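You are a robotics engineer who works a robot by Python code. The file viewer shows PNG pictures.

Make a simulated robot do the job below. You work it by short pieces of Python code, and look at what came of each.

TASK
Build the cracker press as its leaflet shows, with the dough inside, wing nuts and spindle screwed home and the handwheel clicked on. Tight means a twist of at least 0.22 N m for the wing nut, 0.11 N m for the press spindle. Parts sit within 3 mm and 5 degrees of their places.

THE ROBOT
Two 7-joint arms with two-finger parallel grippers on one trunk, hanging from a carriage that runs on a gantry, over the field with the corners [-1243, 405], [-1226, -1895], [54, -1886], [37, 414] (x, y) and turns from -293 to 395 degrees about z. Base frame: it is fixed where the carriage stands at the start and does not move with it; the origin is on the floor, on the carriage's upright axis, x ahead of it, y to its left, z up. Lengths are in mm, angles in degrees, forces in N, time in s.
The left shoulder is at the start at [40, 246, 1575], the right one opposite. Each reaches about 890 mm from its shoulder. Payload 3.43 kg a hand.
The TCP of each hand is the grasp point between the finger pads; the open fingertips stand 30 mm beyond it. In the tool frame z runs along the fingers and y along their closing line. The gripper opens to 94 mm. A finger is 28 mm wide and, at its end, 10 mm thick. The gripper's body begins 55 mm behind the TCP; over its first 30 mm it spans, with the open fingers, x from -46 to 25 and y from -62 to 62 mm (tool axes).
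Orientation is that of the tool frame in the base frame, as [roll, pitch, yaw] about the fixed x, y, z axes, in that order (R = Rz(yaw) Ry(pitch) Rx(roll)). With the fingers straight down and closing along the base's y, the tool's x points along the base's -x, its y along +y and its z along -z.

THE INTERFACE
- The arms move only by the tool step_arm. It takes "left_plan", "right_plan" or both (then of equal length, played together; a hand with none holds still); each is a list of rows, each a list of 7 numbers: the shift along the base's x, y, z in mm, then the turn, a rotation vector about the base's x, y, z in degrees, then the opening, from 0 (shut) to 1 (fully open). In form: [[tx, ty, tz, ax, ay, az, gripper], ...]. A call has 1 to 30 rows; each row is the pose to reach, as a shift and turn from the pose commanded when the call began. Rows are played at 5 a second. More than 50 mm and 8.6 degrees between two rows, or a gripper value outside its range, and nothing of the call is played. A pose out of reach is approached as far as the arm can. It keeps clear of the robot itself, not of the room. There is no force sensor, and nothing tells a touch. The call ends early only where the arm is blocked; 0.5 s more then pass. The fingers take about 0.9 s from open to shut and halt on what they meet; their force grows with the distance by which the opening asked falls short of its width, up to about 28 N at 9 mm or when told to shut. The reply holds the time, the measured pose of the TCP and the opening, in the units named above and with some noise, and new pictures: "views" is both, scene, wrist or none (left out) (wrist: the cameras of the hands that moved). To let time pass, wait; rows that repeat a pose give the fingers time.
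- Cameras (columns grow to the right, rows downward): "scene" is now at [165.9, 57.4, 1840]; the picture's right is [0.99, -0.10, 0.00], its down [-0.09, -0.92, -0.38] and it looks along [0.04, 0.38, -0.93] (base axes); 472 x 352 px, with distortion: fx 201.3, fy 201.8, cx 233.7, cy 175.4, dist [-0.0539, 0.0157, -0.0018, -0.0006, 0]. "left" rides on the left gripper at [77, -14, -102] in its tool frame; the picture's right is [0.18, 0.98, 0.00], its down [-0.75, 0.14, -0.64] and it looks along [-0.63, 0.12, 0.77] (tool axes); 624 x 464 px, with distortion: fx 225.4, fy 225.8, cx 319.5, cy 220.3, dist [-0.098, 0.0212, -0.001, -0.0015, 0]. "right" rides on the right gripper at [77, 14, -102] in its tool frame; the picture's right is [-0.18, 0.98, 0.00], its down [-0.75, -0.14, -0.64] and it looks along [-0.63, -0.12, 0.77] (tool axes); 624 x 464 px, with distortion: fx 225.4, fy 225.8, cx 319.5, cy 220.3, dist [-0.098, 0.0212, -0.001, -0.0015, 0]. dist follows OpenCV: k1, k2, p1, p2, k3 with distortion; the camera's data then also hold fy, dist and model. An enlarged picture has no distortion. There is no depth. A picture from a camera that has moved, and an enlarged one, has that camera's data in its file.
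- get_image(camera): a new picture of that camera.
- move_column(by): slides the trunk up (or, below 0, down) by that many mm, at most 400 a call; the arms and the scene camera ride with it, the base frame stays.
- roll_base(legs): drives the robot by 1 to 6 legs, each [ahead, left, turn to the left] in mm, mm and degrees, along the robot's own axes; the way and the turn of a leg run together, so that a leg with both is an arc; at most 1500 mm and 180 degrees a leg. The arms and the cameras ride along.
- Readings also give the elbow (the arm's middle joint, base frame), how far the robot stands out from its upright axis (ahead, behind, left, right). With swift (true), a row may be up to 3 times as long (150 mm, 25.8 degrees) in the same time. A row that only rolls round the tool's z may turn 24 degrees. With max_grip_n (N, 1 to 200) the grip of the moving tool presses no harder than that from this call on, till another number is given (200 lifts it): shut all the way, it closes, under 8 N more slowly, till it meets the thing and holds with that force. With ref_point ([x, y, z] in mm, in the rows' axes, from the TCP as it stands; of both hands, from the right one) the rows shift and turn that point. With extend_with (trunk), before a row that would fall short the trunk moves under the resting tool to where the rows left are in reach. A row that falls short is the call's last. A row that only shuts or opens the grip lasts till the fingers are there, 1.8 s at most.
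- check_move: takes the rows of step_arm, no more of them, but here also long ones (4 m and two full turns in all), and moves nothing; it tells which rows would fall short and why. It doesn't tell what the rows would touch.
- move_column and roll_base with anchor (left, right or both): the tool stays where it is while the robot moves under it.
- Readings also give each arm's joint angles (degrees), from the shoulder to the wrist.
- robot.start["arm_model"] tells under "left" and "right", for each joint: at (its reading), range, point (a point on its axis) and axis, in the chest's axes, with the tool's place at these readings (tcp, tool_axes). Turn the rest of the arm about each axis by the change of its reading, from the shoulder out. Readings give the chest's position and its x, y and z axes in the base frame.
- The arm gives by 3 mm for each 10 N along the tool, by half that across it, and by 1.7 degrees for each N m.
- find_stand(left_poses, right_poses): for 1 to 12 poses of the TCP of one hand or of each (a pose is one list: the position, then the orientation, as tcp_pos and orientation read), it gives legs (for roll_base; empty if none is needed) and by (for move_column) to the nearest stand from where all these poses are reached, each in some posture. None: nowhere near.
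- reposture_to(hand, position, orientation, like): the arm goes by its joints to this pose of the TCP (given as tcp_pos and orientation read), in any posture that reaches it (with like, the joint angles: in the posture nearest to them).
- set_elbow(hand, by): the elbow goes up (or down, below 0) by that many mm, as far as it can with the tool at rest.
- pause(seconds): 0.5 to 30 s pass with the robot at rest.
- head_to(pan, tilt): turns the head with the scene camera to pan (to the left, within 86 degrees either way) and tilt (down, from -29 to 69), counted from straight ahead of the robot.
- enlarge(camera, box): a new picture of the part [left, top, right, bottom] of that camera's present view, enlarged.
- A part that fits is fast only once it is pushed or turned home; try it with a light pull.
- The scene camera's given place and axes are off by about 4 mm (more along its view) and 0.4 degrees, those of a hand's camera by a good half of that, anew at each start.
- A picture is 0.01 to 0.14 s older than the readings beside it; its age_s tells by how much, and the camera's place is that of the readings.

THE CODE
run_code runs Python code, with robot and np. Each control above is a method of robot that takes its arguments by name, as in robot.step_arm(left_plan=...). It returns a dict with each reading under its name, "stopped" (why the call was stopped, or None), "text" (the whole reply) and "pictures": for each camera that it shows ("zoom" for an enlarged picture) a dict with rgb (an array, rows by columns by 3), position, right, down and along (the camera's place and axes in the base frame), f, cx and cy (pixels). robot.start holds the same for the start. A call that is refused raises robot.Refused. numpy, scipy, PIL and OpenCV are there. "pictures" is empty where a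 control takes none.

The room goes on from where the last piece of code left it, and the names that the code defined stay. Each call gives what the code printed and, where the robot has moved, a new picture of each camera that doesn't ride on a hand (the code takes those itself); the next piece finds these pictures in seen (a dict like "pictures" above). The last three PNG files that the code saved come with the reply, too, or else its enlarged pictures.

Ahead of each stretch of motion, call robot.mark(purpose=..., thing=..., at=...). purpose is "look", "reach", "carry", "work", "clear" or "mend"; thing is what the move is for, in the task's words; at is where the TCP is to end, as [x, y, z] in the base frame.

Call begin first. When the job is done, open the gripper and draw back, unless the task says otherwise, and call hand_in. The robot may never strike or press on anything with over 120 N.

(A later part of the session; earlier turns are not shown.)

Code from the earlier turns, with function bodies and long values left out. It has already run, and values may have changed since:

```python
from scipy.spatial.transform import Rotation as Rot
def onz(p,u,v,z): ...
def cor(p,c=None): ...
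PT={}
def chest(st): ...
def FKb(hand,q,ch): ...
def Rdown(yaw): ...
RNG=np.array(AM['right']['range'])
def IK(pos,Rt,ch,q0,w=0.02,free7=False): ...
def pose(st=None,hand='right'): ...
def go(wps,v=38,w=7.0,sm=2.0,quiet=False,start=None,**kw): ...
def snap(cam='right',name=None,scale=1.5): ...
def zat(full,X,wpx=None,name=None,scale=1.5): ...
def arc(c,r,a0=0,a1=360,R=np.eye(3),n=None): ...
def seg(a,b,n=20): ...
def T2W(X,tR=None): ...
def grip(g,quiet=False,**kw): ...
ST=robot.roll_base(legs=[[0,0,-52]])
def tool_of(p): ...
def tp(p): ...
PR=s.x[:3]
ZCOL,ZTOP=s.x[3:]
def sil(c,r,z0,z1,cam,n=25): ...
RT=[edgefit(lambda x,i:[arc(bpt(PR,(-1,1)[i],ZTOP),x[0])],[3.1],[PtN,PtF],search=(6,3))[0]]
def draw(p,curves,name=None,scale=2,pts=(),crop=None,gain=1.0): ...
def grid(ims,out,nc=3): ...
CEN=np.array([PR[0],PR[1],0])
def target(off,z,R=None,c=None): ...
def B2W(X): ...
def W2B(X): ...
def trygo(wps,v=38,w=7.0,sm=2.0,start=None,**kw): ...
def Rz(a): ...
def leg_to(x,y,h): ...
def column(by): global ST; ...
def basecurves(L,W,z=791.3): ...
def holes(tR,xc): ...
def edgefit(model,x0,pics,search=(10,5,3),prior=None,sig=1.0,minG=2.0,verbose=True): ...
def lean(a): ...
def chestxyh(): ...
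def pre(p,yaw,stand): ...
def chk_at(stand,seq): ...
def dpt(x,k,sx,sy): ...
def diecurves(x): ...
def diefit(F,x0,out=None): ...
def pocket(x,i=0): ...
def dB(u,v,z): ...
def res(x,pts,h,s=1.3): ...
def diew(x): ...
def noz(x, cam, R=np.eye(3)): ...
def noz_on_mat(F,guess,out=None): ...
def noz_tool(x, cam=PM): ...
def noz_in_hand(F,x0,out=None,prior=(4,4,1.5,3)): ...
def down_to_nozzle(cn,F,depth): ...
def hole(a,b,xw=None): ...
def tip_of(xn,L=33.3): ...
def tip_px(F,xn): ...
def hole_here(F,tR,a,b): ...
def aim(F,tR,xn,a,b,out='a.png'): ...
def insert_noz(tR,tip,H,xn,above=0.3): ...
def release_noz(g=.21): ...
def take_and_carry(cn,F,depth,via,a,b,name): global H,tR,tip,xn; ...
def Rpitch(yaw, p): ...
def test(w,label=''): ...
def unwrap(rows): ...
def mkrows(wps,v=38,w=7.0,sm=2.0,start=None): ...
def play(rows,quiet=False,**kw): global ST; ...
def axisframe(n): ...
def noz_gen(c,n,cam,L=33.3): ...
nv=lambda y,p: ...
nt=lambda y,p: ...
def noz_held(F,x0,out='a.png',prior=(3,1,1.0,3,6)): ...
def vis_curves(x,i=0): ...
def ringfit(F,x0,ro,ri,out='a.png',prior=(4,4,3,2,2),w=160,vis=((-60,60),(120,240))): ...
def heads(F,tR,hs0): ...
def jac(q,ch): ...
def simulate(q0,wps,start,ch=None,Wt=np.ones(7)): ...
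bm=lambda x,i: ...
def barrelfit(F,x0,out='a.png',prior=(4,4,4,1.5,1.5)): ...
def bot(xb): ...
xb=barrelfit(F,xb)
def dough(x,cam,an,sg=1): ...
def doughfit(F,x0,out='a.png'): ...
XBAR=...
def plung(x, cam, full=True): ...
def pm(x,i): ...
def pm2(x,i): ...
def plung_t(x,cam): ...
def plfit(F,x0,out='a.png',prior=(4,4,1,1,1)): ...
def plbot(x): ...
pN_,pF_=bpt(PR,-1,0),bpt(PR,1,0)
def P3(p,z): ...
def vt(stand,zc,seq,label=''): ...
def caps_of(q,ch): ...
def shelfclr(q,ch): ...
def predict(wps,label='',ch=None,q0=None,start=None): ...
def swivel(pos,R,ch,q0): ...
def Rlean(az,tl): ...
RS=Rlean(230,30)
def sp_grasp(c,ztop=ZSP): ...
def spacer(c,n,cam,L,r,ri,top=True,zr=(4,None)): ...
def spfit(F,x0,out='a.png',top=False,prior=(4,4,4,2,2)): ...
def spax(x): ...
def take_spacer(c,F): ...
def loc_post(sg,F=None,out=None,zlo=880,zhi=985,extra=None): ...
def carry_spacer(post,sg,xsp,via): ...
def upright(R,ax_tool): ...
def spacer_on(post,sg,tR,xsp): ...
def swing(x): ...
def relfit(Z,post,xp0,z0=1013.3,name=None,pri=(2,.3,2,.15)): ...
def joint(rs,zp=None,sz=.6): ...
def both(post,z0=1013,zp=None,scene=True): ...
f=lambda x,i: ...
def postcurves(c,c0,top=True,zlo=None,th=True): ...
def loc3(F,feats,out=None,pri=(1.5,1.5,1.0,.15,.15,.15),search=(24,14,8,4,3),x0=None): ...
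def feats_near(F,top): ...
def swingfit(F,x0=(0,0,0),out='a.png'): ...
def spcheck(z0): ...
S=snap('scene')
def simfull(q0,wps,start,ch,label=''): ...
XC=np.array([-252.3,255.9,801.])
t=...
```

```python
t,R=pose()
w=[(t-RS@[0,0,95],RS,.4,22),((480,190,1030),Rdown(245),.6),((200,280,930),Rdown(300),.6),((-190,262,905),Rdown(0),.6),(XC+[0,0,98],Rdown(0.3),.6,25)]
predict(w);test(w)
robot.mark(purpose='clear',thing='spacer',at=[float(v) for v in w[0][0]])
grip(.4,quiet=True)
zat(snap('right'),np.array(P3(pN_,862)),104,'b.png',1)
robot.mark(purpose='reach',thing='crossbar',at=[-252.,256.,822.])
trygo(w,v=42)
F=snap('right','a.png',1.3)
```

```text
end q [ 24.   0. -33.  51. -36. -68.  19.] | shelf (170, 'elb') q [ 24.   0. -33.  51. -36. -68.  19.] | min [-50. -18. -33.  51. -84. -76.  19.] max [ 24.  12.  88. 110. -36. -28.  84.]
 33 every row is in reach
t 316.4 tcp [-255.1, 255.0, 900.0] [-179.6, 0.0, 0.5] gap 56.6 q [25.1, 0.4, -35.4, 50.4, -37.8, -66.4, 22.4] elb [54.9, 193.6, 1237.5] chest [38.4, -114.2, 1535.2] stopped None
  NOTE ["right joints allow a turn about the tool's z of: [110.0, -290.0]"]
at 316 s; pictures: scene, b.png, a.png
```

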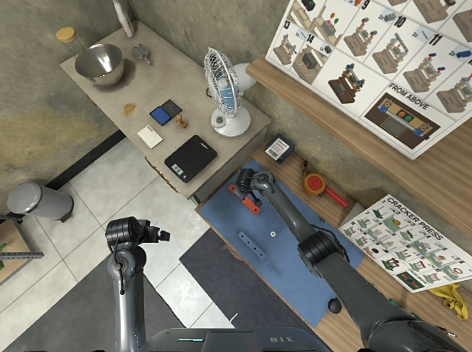

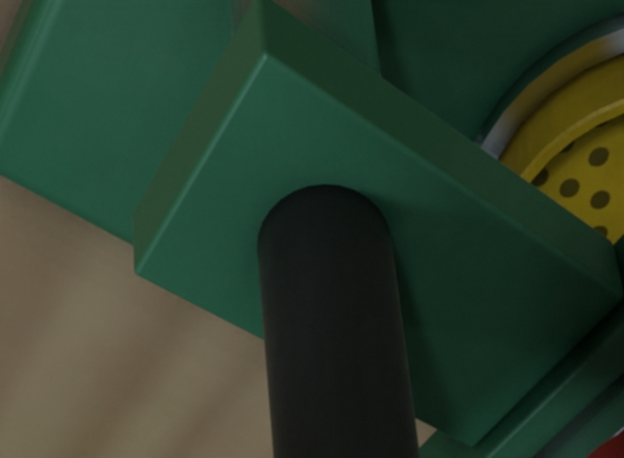

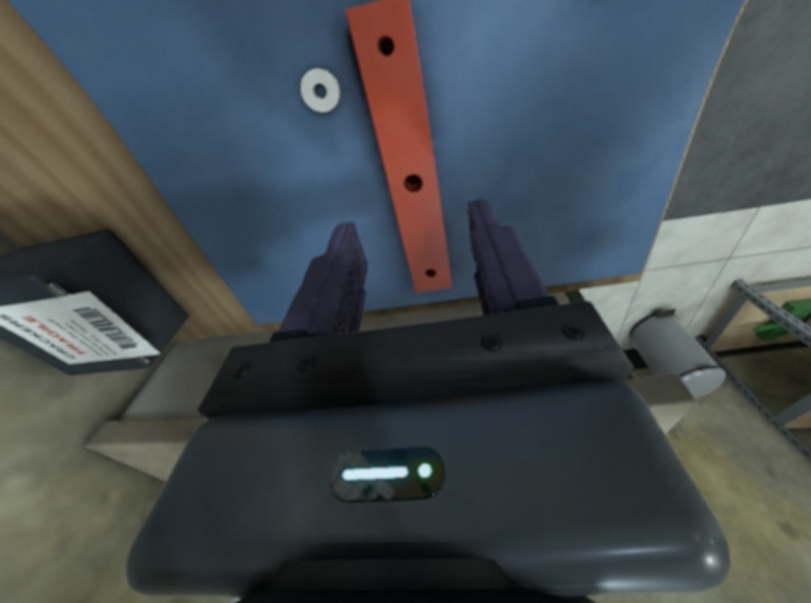

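```python
FX=F
def barcurves(c,R,L=200,W=32,rh=4.9,rc=6,which=(1,0,-1),xr=(-1,1),H=None):
    O=np.zeros(3);cs=[arc([80*s,0,0],rh if s else rc,n=30) for s in which]
    x0,x1=xr[0]*L/2*.97,xr[1]*L/2*.97
    cs+=[seg(np.array([x0,s*W/2,0]),np.array([x1,s*W/2,0]),40) for s in (1,-1)]
    cs+=[seg(np.array([s*L/2,-W/2+2,0]),np.array([s*L/2,W/2-2,0]),12) for s in which if s]
    return [k@R.T+c for k in cs]
pics=[zat(F,XC+[80,0,0],130),zat(F,XC,104),zat(F,XC+[-80,0,0],104)]
hc=[onz(cor(F),np.array([[386/1.3,46/1.3]]),801),onz(cor(F),np.array([[413.5/1.3,183/1.3]]),801),onz(cor(F),np.array([[430.5/1.3,272.5/1.3]]),801)];print(hc)
m=lambda x,i:barcurves(x[:3],Rz(x[3]),x[4],x[5],x[6],x[7])
xb=edgefit(m,[*np.ravel(hc[1]),0,200,32,4.9,6],pics,search=(24,12,6,3),prior=[5,5,5,3,10,5,1,1],minG=1)
grid([draw(p,m(xb,0),None,.8) for p in pics],'a.png',3)
WAa=zat(F,np.array([-186.2,303.4,790]),104,'b.png',1)
```

```text
Traceback (most recent call last):
  File "code164", line 10, in <module>
    hc=[onz(cor(F),np.array([[386/1.3,46/1.3]]),801),onz(cor(F),np.array([[413.5/1.3,183/1.3]]),801),onz(cor(F),np.array([[430.5/1.3,272.5/1.3]]),801)];print(hc)
        ~~~^^^^^^^^^^^^^^^^^^^^^^^^^^^^^^^^^^^^^^^^^
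TypeError: onz() missing 1 required positional argument: 'z'
at 316 s; pictures: 836_zoom.png, 837_zoom.png, 838_zoom.png
```

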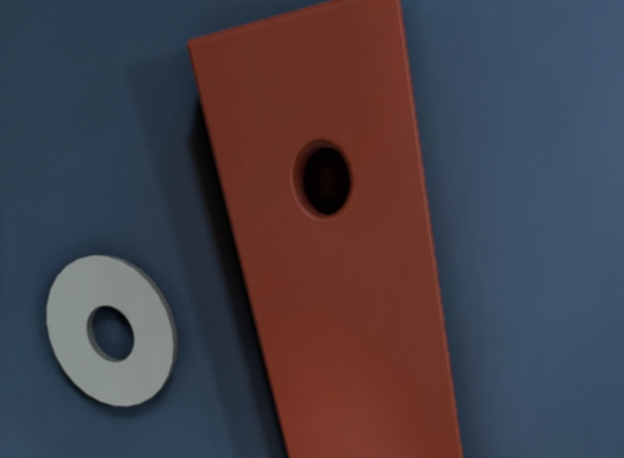

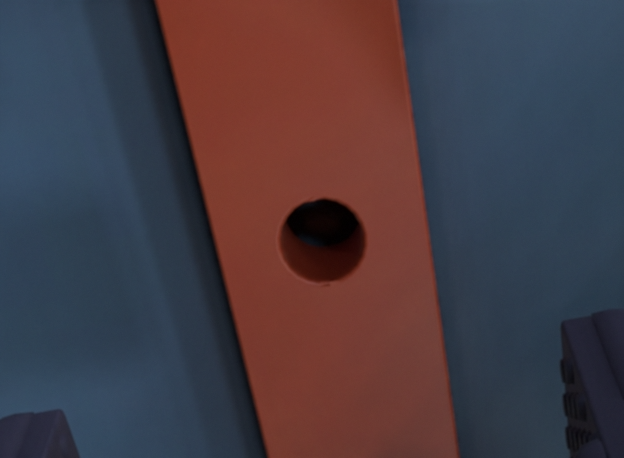

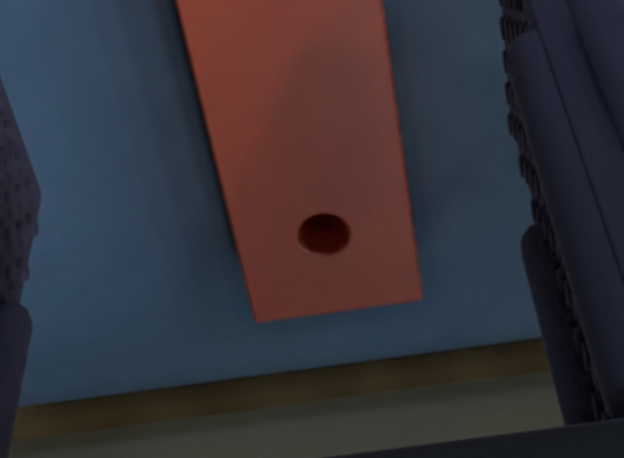

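```python
hc=[onz(pics[0],323,179,801),onz(pics[1],323,241,801),onz(pics[2],324,233,801)];print(hc)
m=lambda x,i:barcurves(x[:3],Rz(x[3]),x[4],x[5],x[6],x[7])
xb=edgefit(m,[*np.ravel(hc[1]),0,195,30,4.9,6],pics,search=(24,12,6,3),prior=[5,5,5,3,10,5,1,1],minG=1)
grid([draw(p,m(xb,0),None,.8) for p in pics],'a.png',3)
WAa=zat(F,np.array([-186.2,303.4,790]),104,'b.png',1)
```

```text
[array([-171.61,  255.16,  801.  ]), array([-251.5 ,  254.71,  801.  ]), array([-331.15,  254.3 ,  801.  ])]
fit [-253.42  254.49  801.61    0.33  199.31   33.71    4.89    6.72] n 191 med px 0.21
at 316 s; pictures: a.png, b.png
```

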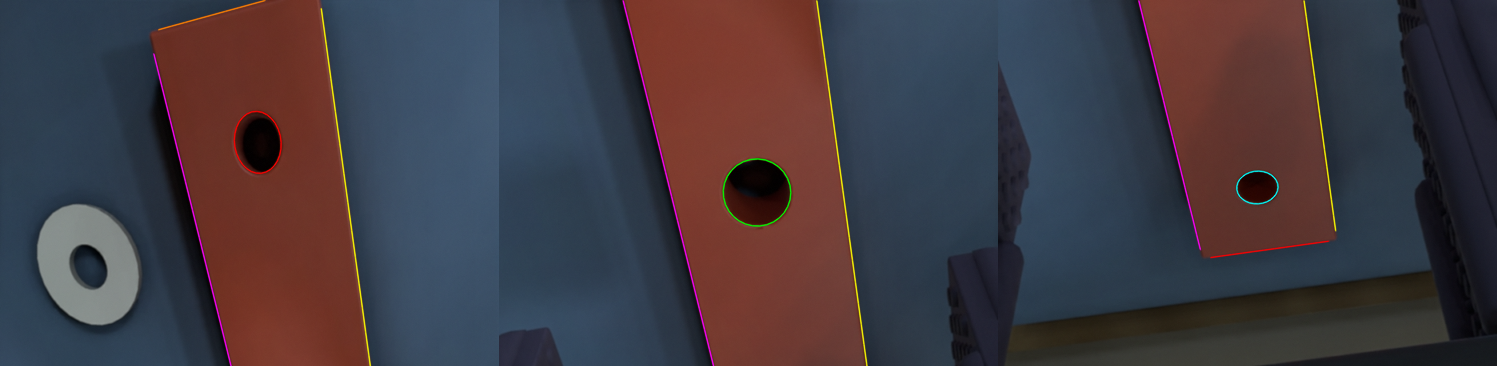

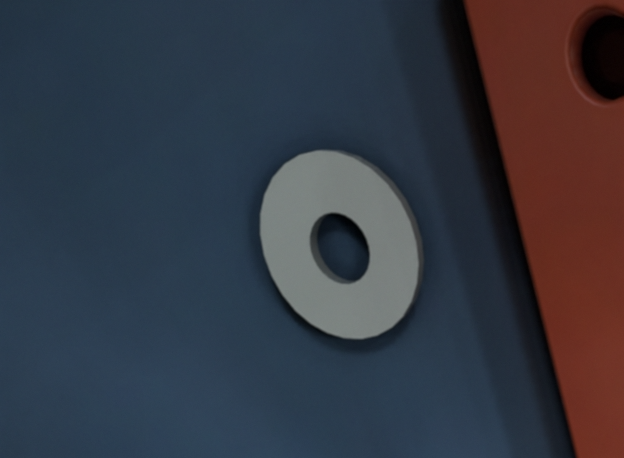

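```python
XC=xb[:3].copy();BAR=dict(L=199.3,W=33.7,rh=4.89,rc=6.72)
column(-40)
F=snap('right');pics=[zat(F,XC+[60,0,0],200),zat(F,XC+[-30,0,0],160)]
m=lambda x,i:barcurves(x[:3],Rz(x[3]),**BAR)
x=edgefit(m,[*XC,.33],pics,search=(14,8,4,3),prior=[3,3,3,1],minG=1)
RX=Rdown(x[3]);go([(x[:3]-RX@[0,-.35,19.6],RX,.6)],v=14,start=tool_of(F))
def barfit(F,x0,out='a.png',prior=(3,3,3,1,1,1)):
    T=tool_of(F);pics=[tp(zat(F,T2W([62,0,x0[2]],T),210)),tp(zat(F,T2W([0,0,x0[2]],T),130))]
    m=lambda x,i:barcurves(x[:3],Rot.from_euler('xyz',x[3:6],degrees=True).as_matrix(),**BAR,which=((1,),(0,))[i],xr=((.2,1),(-.4,.3))[i])
    x=edgefit(m,x0,pics,search=(14,8,4,3),prior=prior,minG=1)
    if out: grid([draw(p,m(x,i),None,.9,gain=1.2) for i,p in enumerate(pics)],out,2)
    return x
F=snap('right','b.png',1.2);xh=barfit(F,[0,-.35,19.6,0,0,0])
```

```text
t 317.5 tcp [-254.2, 255.3, 860.4] [-179.6, 0.1, 0.5] gap 56.6 q [25.3, 0.6, -35.6, 50.2, -38.3, -66.1, 23.0] elb [57.4, 195.9, 1199.5] chest [39.8, -113.9, 1496.0] stopped None
fit [-252.89  253.3   802.23    0.49] n 186 med px 0.25
t 318.8 tcp [-252.5, 253.0, 820.8] [-180.0, 0.2, 0.3] gap 56.6 q [28.1, -1.6, -39.5, 38.4, -31.4, -57.3, 18.2] elb [35.7, 192.1, 1208.8] chest [39.8, -114.0, 1495.9] stopped None
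  NOTE ["right joints allow a turn about the tool's z of: [90.0, -280.0]"]
fit [-0.38 -1.61 19.2  -0.61  0.55 -0.04] n 210 med px 0.24
at 319 s; pictures: scene, b.png, a.png
```

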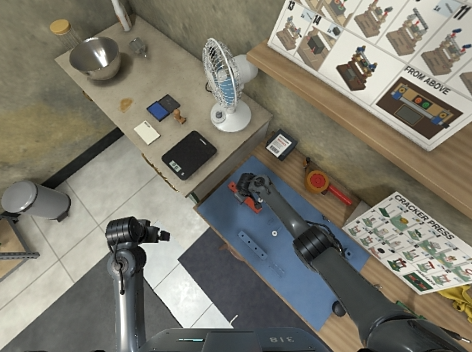

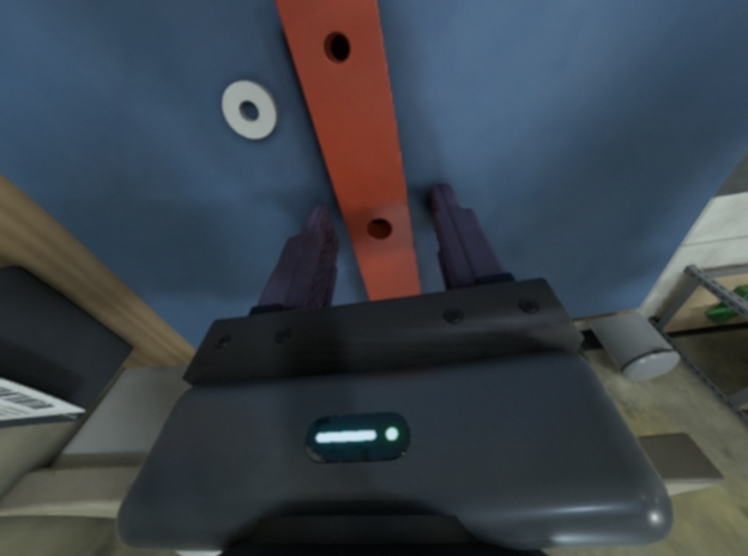

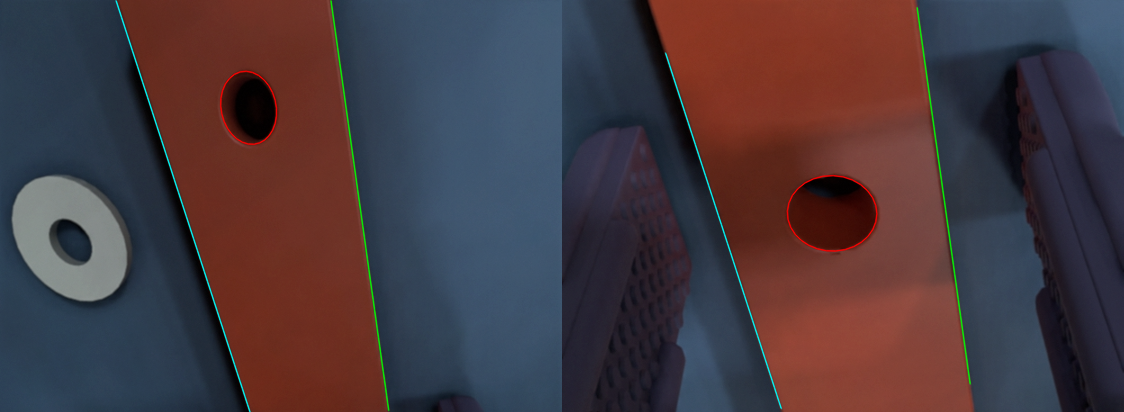

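```python
WAb=zat(F,np.array([-186.2,303.4,790]),104)
grip(0,max_grip_n=200)
xh=barfit(snap('right'),xh)
RB=Rdown(PR[2]+180);t,R=pose()
Hb=np.array(P3(CEN,1030+35.2))+np.array([-36,-2.6,0])
w=[(t+[0,0,45],None,0,18),((-120,275,900),Rdown(350),0),((200,290,945),Rdown(310),0),((470,275,1060),RB,0),(Hb,RB,0,22)]
predict(w);test(w)
```

```text
t 320.1 tcp [-252.1, 255.1, 821.9] [179.9, 0.1, 0.3] gap 34.0 q [28.4, -1.8, -39.3, 37.7, -31.4, -57.4, 18.0] elb [35.1, 194.2, 1210.2] chest [39.8, -114.0, 1495.9] stopped None
  NOTE ["right joints allow a turn about the tool's z of: [90.0, -280.0]"]
fit [-0.5  -0.19 18.91 -1.66  0.71  0.15] n 210 med px 0.35
 end q [   8.   19.  128.   94.  -54. -114.  -36.] | shelf (117, 'j6') q [   9.   19.  128.   96.  -54. -114.  -37.] | min [ -21.  -23.  -39.   40.  -84. -115.  -37.] max [ 28.  19. 128. 119. -32. -59.  38.]
 30 every row is in reach
at 320 s; pictures: scene, a.png
```

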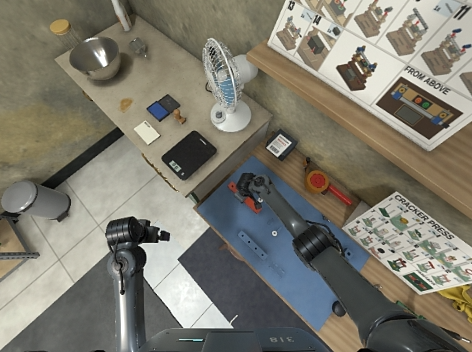

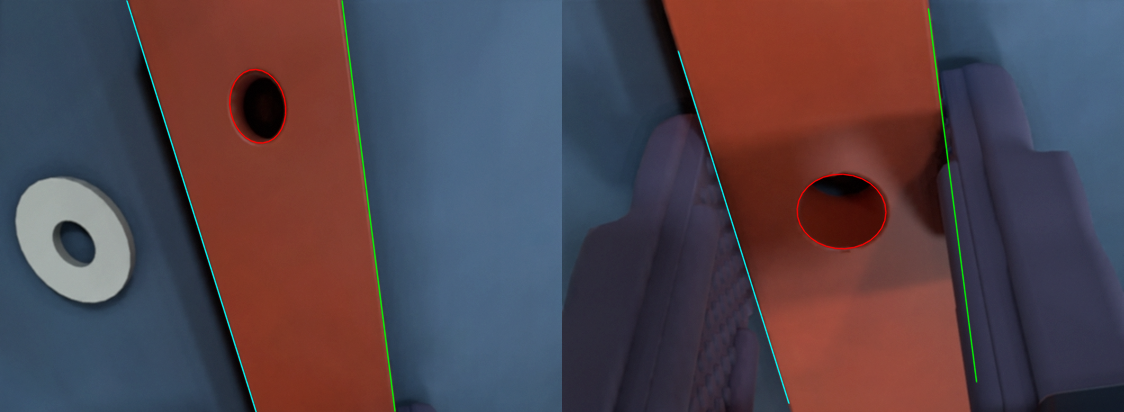

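```python
for v1,v2,v3 in (((-100,300,880),(200,350,910),(480,300,1040)),((-100,320,880),(200,370,920),(470,310,1050)),((-100,290,870),(200,330,900),(450,300,1000)),((-100,300,880),(220,350,905),(440,300,980))):
  for y1,y2 in ((350,310),(345,295)):
    w=[(t+[0,0,40],None,0,18),(v1,Rdown(y1),0),(v2,Rdown(y2),0),(v3,RB,0),(Hb+[-30,0,0],RB,0),(Hb,RB,0,22)]
    predict(w,str(v2)+str(y2))
```

```text
(200, 350, 910)310 end q [-66.  24.  74.  88. -84. -22.  65.] | shelf (67, 'j5') q [-65.  23.  70.  97. -84. -24.  73.] | min [-66.  -1. -39.  40. -84. -74.  19.] max [ 28.  24.  74. 107. -32. -22.  80.]
(200, 350, 910)295 end q [  10.   22.  131.   93.  -61. -115.  -32.] | shelf (118, 'j6') q [  14.   20.  131.   97.  -62. -115.  -32.] | min [ -19.  -13.  -39.   40.  -84. -115.  -32.] max [ 28.  22. 131. 108. -32. -59.  63.]
(200, 370, 920)310 end q [-66.  24.  74.  88. -84. -22.  65.] | shelf (56, 'j5') q [-62.  26.  64. 105. -84. -28.  84.] | min [-66.  -1. -39.  40. -84. -74.  19.] max [ 28.  27.  74. 107. -32. -22.  84.]
(200, 370, 920)295 end q [  10.   21.  131.   93.  -60. -115.  -33.] | shelf (117, 'j6') q [  17.   16.  129.  102.  -63. -115.  -31.] | min [ -14.  -12.  -39.   40.  -84. -115.  -33.] max [ 28.  21. 131. 109. -32. -59.  54.]
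(200, 330, 900)310 end q [-66.  24.  74.  88. -84. -22.  65.] | shelf (68, 'j5') q [-66.  24.  74.  89. -84. -22.  66.] | min [-66.  -1. -39.  40. -84. -72.  19.] max [ 28.  24.  74. 104. -32. -22.  77.]
(200, 330, 900)295 end q [-66.  24.  74.  88. -84. -22.  65.] | shelf (68, 'j5') q [-66.  24.  74.  89. -84. -22.  66.] | min [-66.  -1. -39.  40. -84. -74.  19.] max [ 28.  24.  74. 104. -32. -22.  78.]
(220, 350, 905)310 end q [-66.  24.  74.  88. -84. -22.  65.] | shelf (68, 'j5') q [-66.  24.  74.  89. -84. -22.  66.] | min [-66.  -1. -39.  40. -84. -74.  19.] max [ 28.  24.  74. 101. -32. -22.  74.]
(220, 350, 905)295 end q [-66.  24.  74.  88. -84. -22.  65.] | shelf (68, 'j5') q [-66.  24.  74.  89. -84. -22.  66.] | min [-66.  -1. -39.  40. -84. -76.  19.] max [ 28.  24.  74. 101. -32. -22.  74.]
at 320 s; pictures: none, as the robot has not moved
```

```python
w=[(t+[0,0,40],None,0,18),((-100,300,885),Rdown(350),0),((220,345,912),Rdown(312),0),((440,300,985),RB,0),(Hb+[-30,0,0],RB,0),(Hb,RB,0,22)]
predict(w)
robot.mark(purpose='carry',thing='crossbar',at=[float(CEN[0]),float(CEN[1]),1011.])
trygo(w,v=36)
F=snap('right','a.png',1.4);S=snap('scene');zat(S,np.array(P3(pF_,1010)),70,'b.png');
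```

```text
end q [-66.  24.  74.  88. -84. -22.  65.] | shelf (68, 'j5') q [-66.  24.  74.  89. -84. -22.  66.] | min [-66.  -1. -39.  40. -84. -75.  19.] max [ 28.  24.  74. 102. -32. -22.  75.]
t 326.4 tcp [581.4, 277.4, 1063.9] [-179.9, -0.2, -85.7] gap 34.0 q [-66.9, 24.2, 73.6, 88.5, -83.3, -20.9, 65.0] elb [489.2, 13.4, 1370.5] chest [39.7, -114.1, 1495.9] stopped None
  NOTE ["right joints allow a turn about the tool's z of: [100.0, -230.0]"]
at 326 s; pictures: scene, a.png, b.png
```

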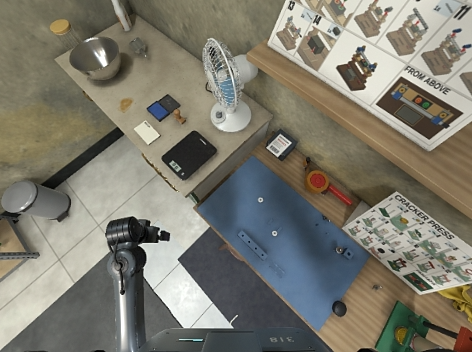

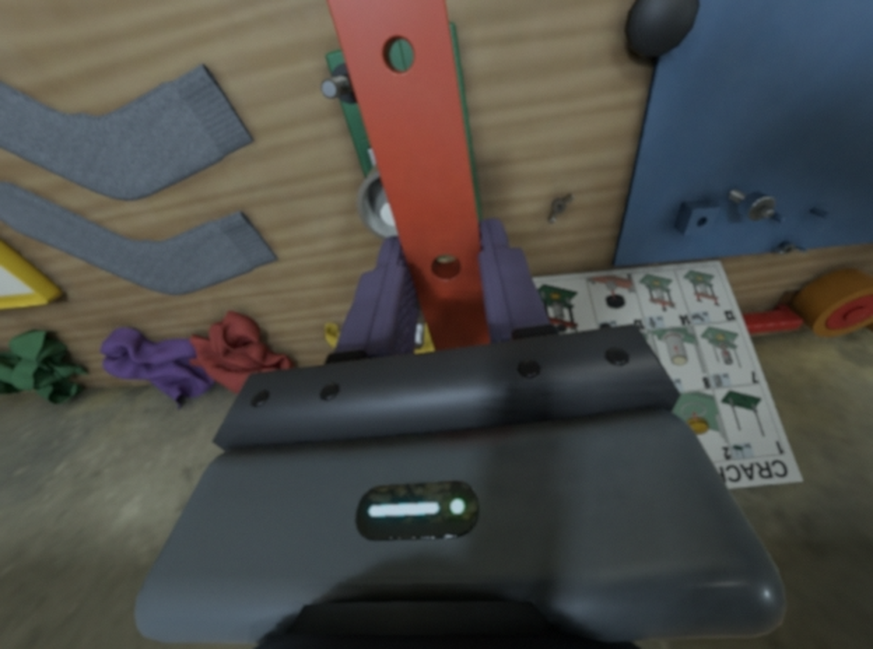

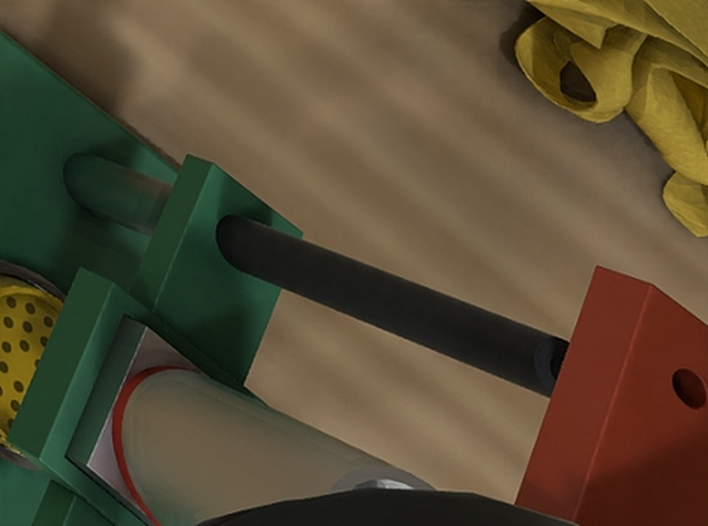

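```python
NAc=zat(F,np.array([446.7,364.3,788]),104);HWc=zat(F,np.array([371,184,790.]),104);SPc=zat(F,np.array([217.7,364.8,820]),104)
c0=cor(F)['position']
fe=[(P3(pN_,1005),104,[arc(np.array(P3(pN_,ZTOP)),RT[0],n=30)]+sil(np.array(P3(pN_,0.)),3.8,993,1008,c0,16)),
    (XBAR[:3],104,[arc(XBAR[:3],28,-60,70),arc(XBAR[:3],24.25,-60,70)]),
    (P3(pF_,1000),104,postcurves(pF_,c0,False,982))]
tR,xl,pics=loc3(F,fe,'b.png');grid([draw(p,[],None,.8,gain=1.3) for p in pics],'c.png',3)
def barfit(F,x0,out='a.png',prior=(3,3,3,1,1,1)):
    T=tool_of(F);pics=[tp(zat(F,T2W([62,0,x0[2]],T),210)),tp(zat(F,T2W([0,0,x0[2]],T),130))]
    def m(x,i):
        R=Rot.from_euler('xyz',x[3:6],degrees=True).as_matrix()
        if i==0: return barcurves(x[:3],R,**BAR,which=(1,),xr=((.2,1)))
        return [arc(x[:3],BAR['rc'],n=30,R=R),seg(np.array([-40,-BAR['W']/2,0]),np.array([-24,-BAR['W']/2,0]),12)@R.T+x[:3]]
    x=edgefit(m,x0,pics,search=(14,8,4,3),prior=prior,minG=1)
    if out: grid([draw(p,m(x,i),None,.9,gain=1.2) for i,p in enumerate(pics)],out,2)
    return x
xh=barfit(F,[*xh[:3],0,xh[4],xh[5]],prior=(2,2,2,.3,1,1))
def barstate(tR,x):
    R=Rot.from_euler('xyz',x[3:6],degrees=True).as_matrix()
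    for s,nm in ((1,'near'),(-1,'far')): print(nm,'hole bottom',W2B(T2W(x[:3]+R@[80*s,0,15.8],tR)))
barstate(tR,xh)
```

```text
fit [ 0.73 -1.14 -0.72  0.06  0.15 -0.22] n 200 med px 1.19
located tcp [ 582.02  275.81 1064.42] [179.8   -0.19 -85.95] | reading [581.4, 277.4, 1063.9] [-179.9, -0.2, -85.7]
fit [-0.54 -0.09 19.07 -0.1   0.28  0.05] n 141 med px 0.24
near hole bottom [[ -84.37   36.07 1030.21]]
far hole bottom [[  75.62   35.73 1028.9 ]]
at 326 s; pictures: b.png, c.png, a.png
```

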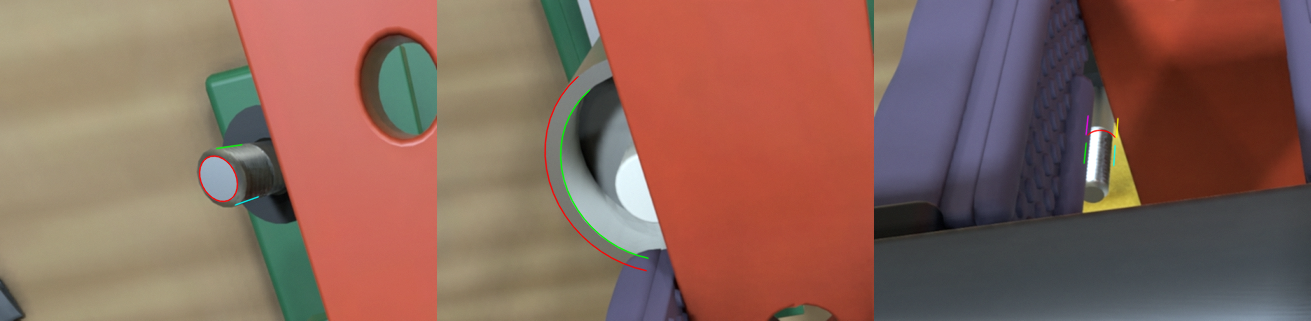

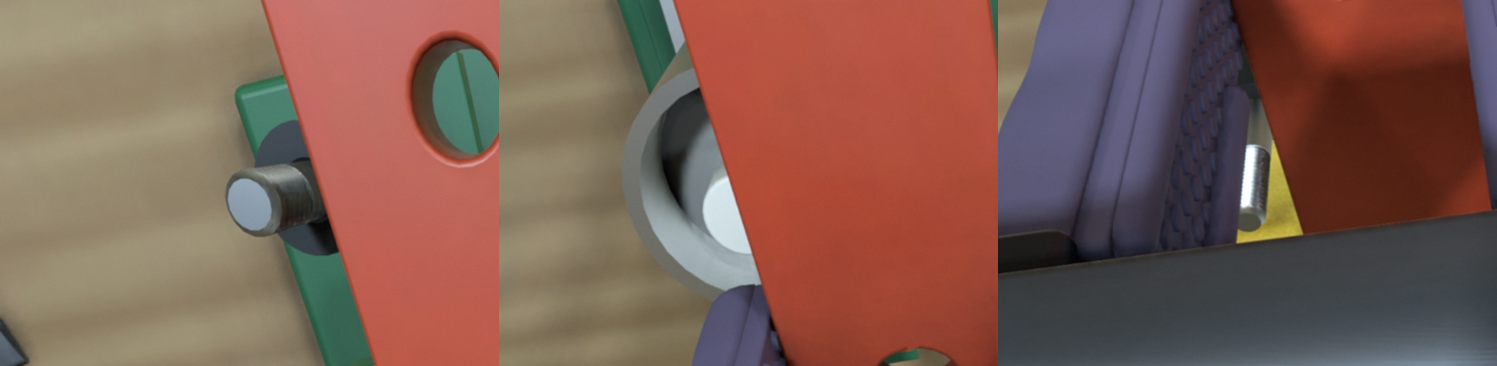

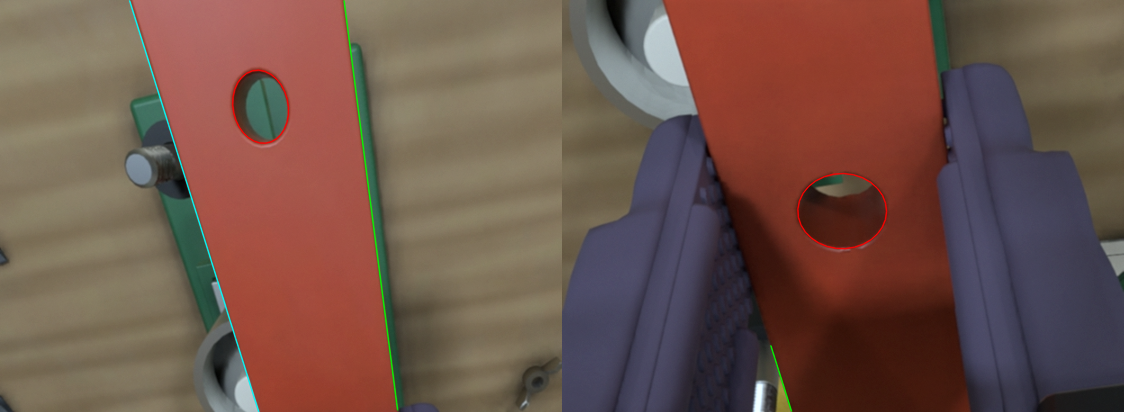

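```python
pc=postcurves(pF_,c0,True)
fe=[fe[0],fe[1],(P3(pF_,1003),60,pc)]
tR,xl,pics=loc3(F,fe,'b.png',pri=(1.5,1.5,1.5,.25,.25,.3),search=(10,6,4,3),x0=xl);barstate(tR,xh)
```

```text
fit [-0.02 -1.13  0.3  -0.02  0.01 -0.04] n 164 med px 0.46
located tcp [ 581.31  275.71 1065.36] [179.94  -0.28 -85.77] | reading [581.4, 277.4, 1063.9] [-179.9, -0.2, -85.7]
near hole bottom [[ -84.48   36.47 1031.27]]
far hole bottom [[  75.51   36.61 1029.71]]
at 326 s; pictures: b.png
```

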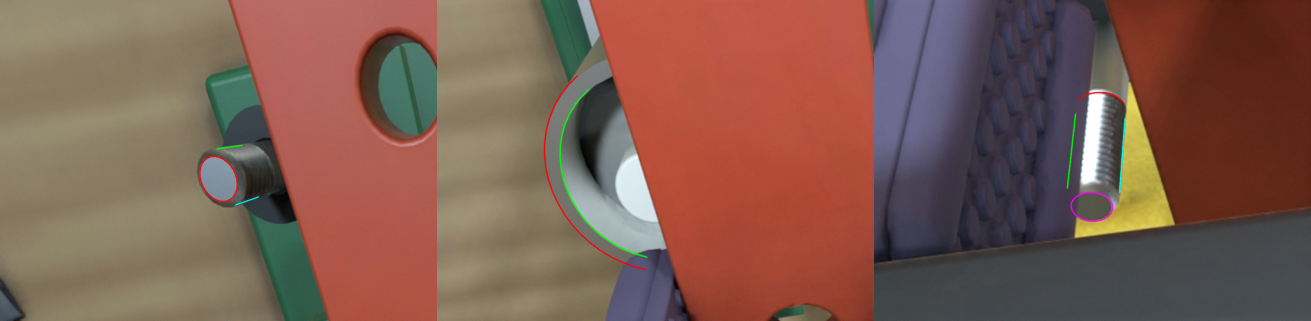

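```python
Rh=Rot.from_euler('xyz',xh[3:6],degrees=True).as_matrix();RBt=RB@Rh.T;ob=xh[:3]+Rh@[0,0,15.8]
go([(target(ob,1023,RBt),RBt,0,14),(target(ob,1015,RBt),RBt,0,4)],sm=1.5,start=tR)
F=snap('right','a.png',1.3);Z=zat(F,np.array(P3(pN_,1011)),104,'b.png');S=snap('scene');Zs=zat(S,np.array(P3(pF_,1010)),70,'c.png')
```

```text
t 328.1 tcp [618.6, 286.6, 1048.8] [179.9, 0.4, -86.1] gap 34.0 q [-66.1, 27.8, 72.4, 77.4, -79.2, -18.9, 57.5] elb [497.1, 36.7, 1370.8] chest [39.7, -114.1, 1495.9] stopped None
  NOTE ["right joints allow a turn about the tool's z of: [110.0, -230.0]"]
at 328 s; pictures: scene, a.png, b.png, c.png
```

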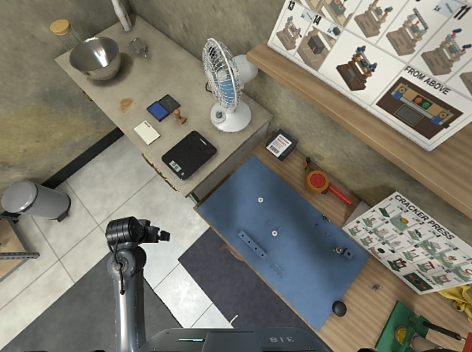

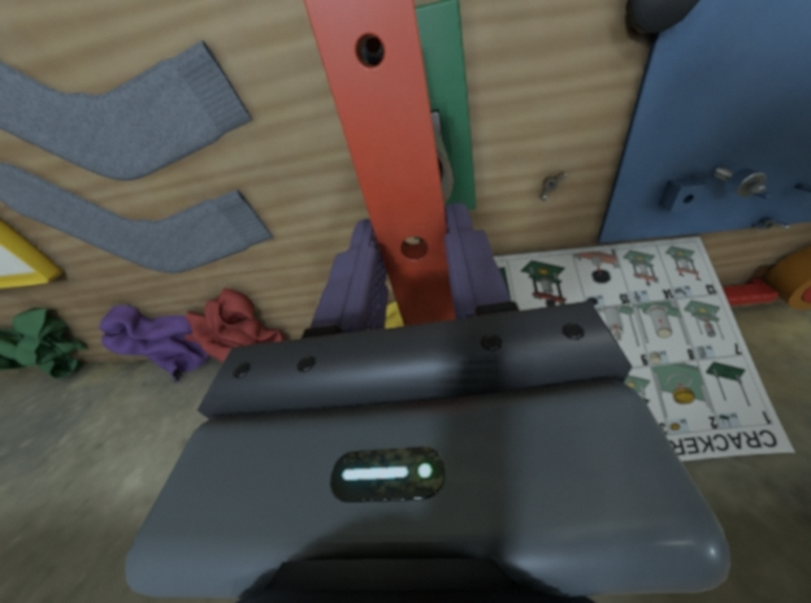

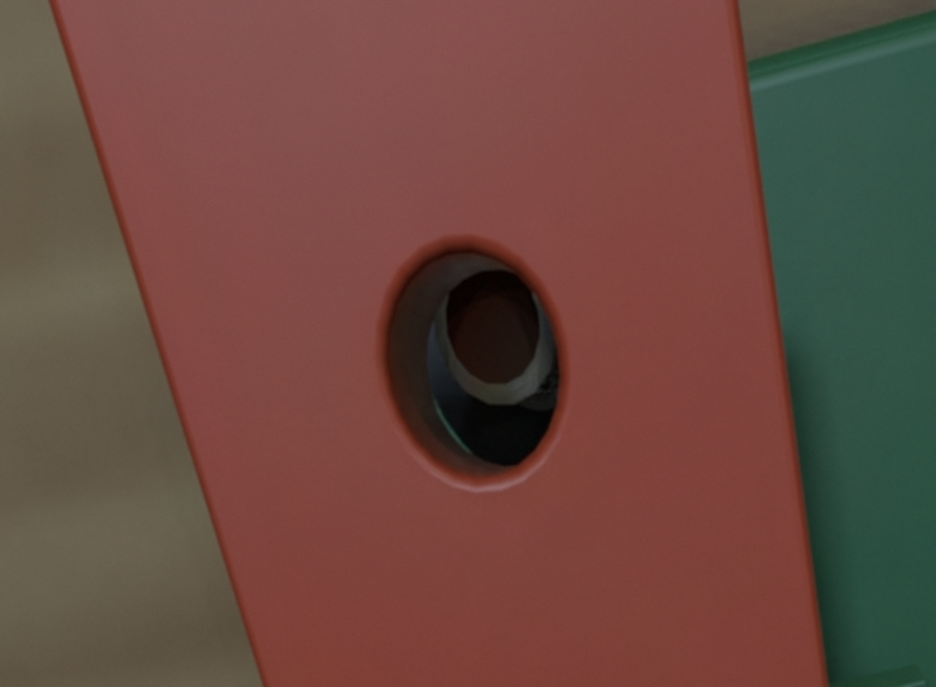

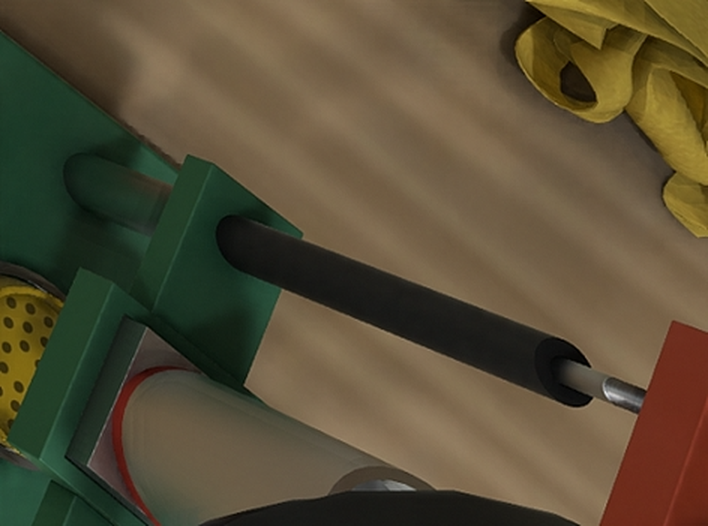

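```python
xh=barfit(F,xh,out=None,prior=(.5,.5,.5,.1,.3,.3));Rh=Rot.from_euler('xyz',xh[3:6],degrees=True).as_matrix()
Zt=tp(Z);hb=xh[:3]+Rh@[80,0,15.8]
p0=onz(Zt,493/1.5,326/1.5,hb[2]+3.5)
f=lambda x,i:[arc(np.array([x[0],x[1],hb[2]+3.5]),RT[0],n=30)]
xp=edgefit(f,p0[:2],[Zt],search=(6,4,3),minG=.3);draw(Zt,f(xp,0)+[arc(hb,4.6),arc(xh[:3]+Rh@[80,0,0],4.89)],'a.png',1.3,gain=1.6)
print('post - hole (tool)',xp-hb[:2])
Zb=zat(F,np.array(B2W([-20,45,795])).ravel(),200,'b.png');print([k for k in PT]);print(T2W(hb,tool_of(F)),W2B(T2W(hb,tool_of(F))),W2B(T2W(xh[:3]+Rh@[-80,0,15.8],tool_of(F))))
```

```text
fit [-0.52 -0.11 19.06 -0.1   0.29  0.05] n 141 med px 0.01
fit [82.89 -0.92] n 29 med px 1.13
post - hole (tool) [ 3.33 -0.91]
['barC', 'barL', 'barR', 'bask', 'blk', 'cF', 'cN', 'carL', 'carR', 'd1', 'd2', 'd3', 'd4', 'dc1', 'dc2', 'dc3', 'dc4', 'dough', 'gask', 'k1', 'k2', 'k3', 'k4', 'n1', 'n2', 'n3', 'n4', 'nutA', 'nutB', 'pF', 'pN', 'plun', 'ring', 'sp1', 'sp2', 'spin', 'wA', 'wB', 'wheel', 'shB', 'shT']
[ 622.1   207.04 1013.55] [[ -76.2     0.82 1013.55]] [[  83.8     0.3  1013.83]]
at 328 s; pictures: a.png, b.png
```

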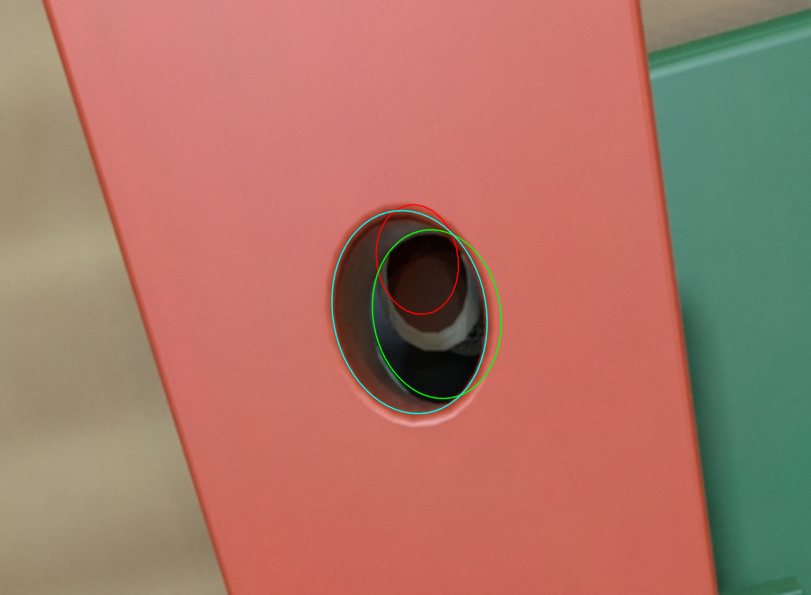

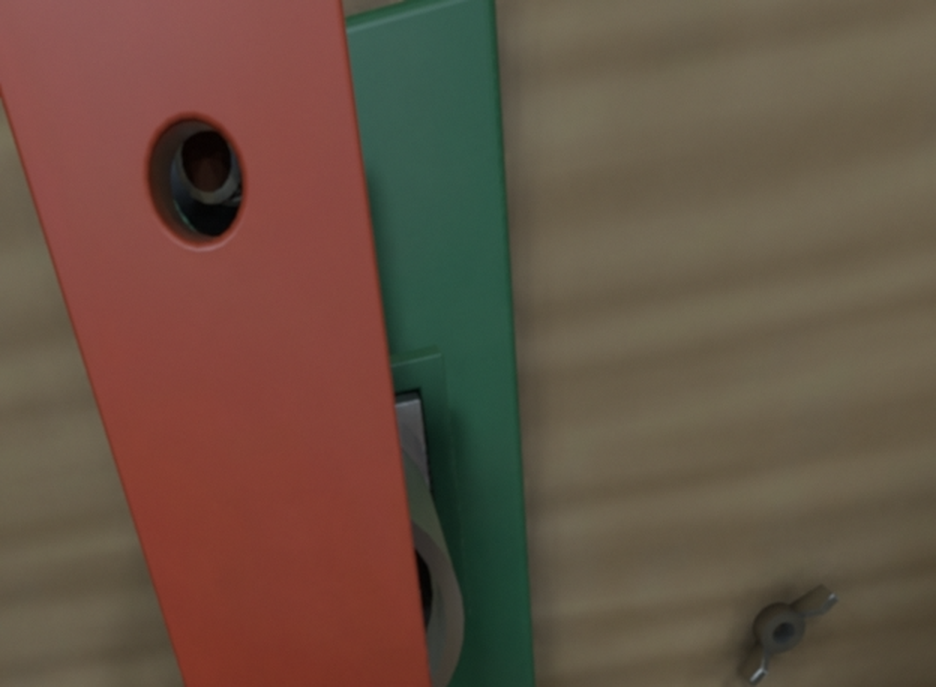

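```python
a0=onz(Zb,497/1.5,20/1.5,782);a1=onz(Zb,535/1.5,670/1.5,782)
f=lambda x,i:[seg(a0+[x[0],0,0],a1+[x[1],0,0],80)]
xe=edgefit(f,[0.,0.],[Zb],search=(6,4,3),minG=.5);d=a1+[xe[1],0,0]-a0-[xe[0],0,0];print('edge yaw',np.degrees(np.arctan2(d[1],d[0])),'bar yaw',np.degrees(np.arctan2(*(-tool_of(F)[1]@Rh[:,0])[[1,0]])))
d=dB(-1.6,-.3,-1.5);play([[*d,0,0,0,0],[*d,0,0,0,0]])
F=snap('right');Z=zat(F,np.array(P3(pN_,1011)),104);Zt=tp(Z)
draw(Zt,[arc(hb+[0,0,2],RT[0]),arc(hb,4.6),arc(xh[:3]+Rh@[80,0,0],4.89)],'a.png',1.3,gain=1.6);
print(W2B(T2W(hb,tool_of(F))),W2B(T2W(xh[:3]+Rh@[-80,0,15.8],tool_of(F))))
```

```text
fit [-0.56 -0.42] n 80 med px 0.02
edge yaw 94.20371954363097 bar yaw 93.94232219544702
t 328.7 tcp [618.3, 284.6, 1046.8] [179.9, 0.4, -86.1] gap 34.0 q [-66.1, 27.5, 72.3, 77.5, -79.0, -19.0, 57.3] elb [497.3, 34.7, 1370.1] chest [39.7, -114.1, 1495.9] stopped None
  NOTE ["right joints allow a turn about the tool's z of: [110.0, -230.0]"]
[[ -77.35    0.35 1011.79]] [[  82.65   -0.59 1012.31]]
at 329 s; pictures: scene, a.png
```

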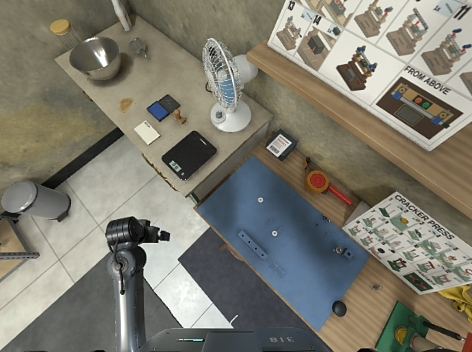

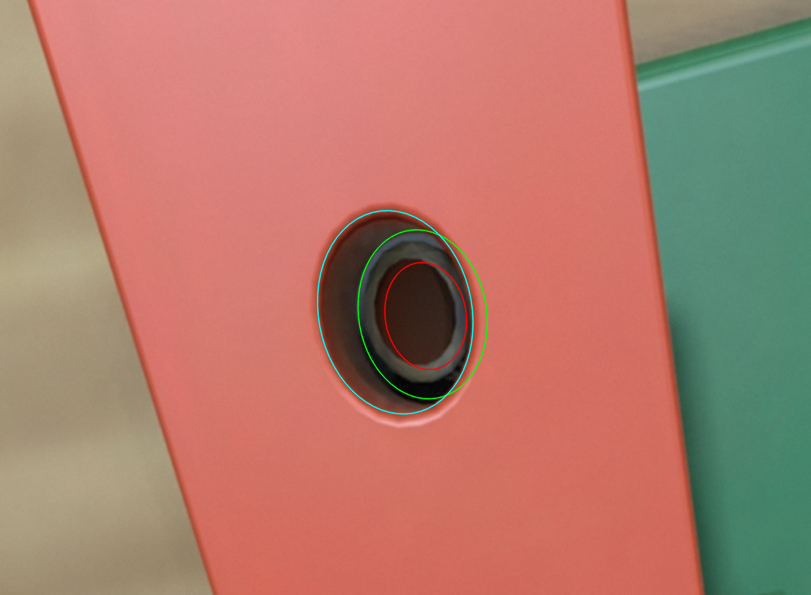

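```python
play([[*dB(-.1,-.3,-z),0,0,0,0] for z in (2,4.5,7,9)])
F=snap('right');Z=zat(F,np.array(P3(pN_,1011)),104);x2=barfit(F,xh,out=None,prior=(1,1,1,.3,1,1))
draw(tp(Z),[arc(hb+[0,0,-7],RT[0]),arc(xh[:3]+Rh@[80,0,0],4.89)],'a.png',1.2,gain=1.6);S=snap('scene');Zs=zat(S,np.array(P3(pF_,1010)),70,'c.png')
```

```text
t 329.8 tcp [617.3, 284.7, 1039.2] [179.9, 0.4, -86.1] gap 34.0 q [-65.4, 27.6, 71.4, 76.5, -78.0, -19.1, 56.4] elb [495.3, 35.0, 1369.6] chest [39.7, -114.1, 1495.9] stopped None
  NOTE ["right joints allow a turn about the tool's z of: [120.0, -230.0]"]
fit [-0.54 -0.11 19.09 -0.12  0.31  0.05] n 141 med px 0.23
at 330 s; pictures: scene, a.png, c.png
```

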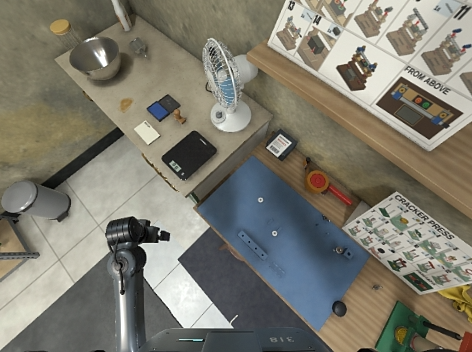

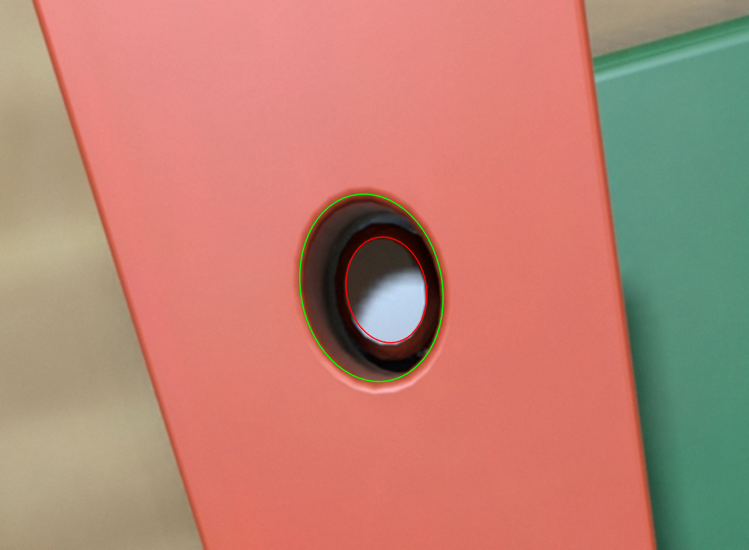

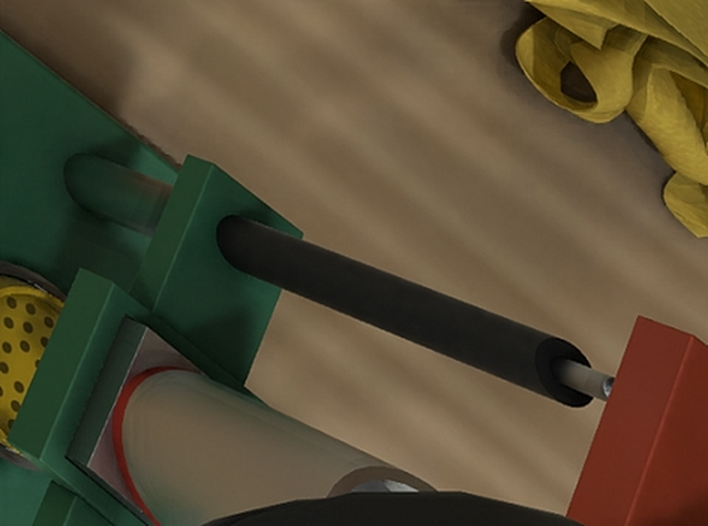

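```python
Z=zat(S,np.array(P3(pF_,985)),40);cam=cor(Z)['position'];an=np.degrees(np.arctan2(*(cam-pF_)[[1,0]]))
f=lambda x,i:[arc(np.array(P3(pF_,x[0]))+[x[2],x[3],0],9.35,an-80,an+80),arc(np.array(P3(pF_,x[0]))+[x[2],x[3],0],4.5,an-70,an+70),arc(np.array(P3(pF_,x[1]))+[x[2],x[3],0],4,an-50,an+50)]
x=edgefit(f,[975.5,991.3,0,0],[Z],search=(12,6,3),prior=[5,5,.5,.5],minG=.3);draw(Z,f(x,0),'b.png',1.2,gain=1.6);print('spacer top',x[0]-x[1]+991.5)
t,R=pose();dz=1005-(x[0]-x[1]+991.5)
play([[0,0,-z,0,0,0,0] for z in np.r_[np.linspace(5,dz-3,4),dz]])
F=snap('right','a.png',1.2);x2=barfit(F,xh,out=None,prior=(1,1,1,.3,1,1))
```

```text
fit [976.06 991.16   0.08  -0.27] n 65 med px 1.21
spacer top 976.4007580469132
t 331.1 tcp [618.5, 284.3, 1011.8] [-179.8, -0.1, -85.9] gap 33.5 q [-63.1, 28.3, 67.7, 73.1, -74.6, -20.2, 53.9] elb [490.2, 42.4, 1356.5] chest [40.0, -114.0, 1496.0] stopped None
  NOTE ["right joints allow a turn about the tool's z of: [120.0, -220.0]"]
fit [-0.11 -0.06 18.76 -0.21 -1.69 -0.04] n 137 med px 0.25
at 331 s; pictures: scene, b.png, a.png
```

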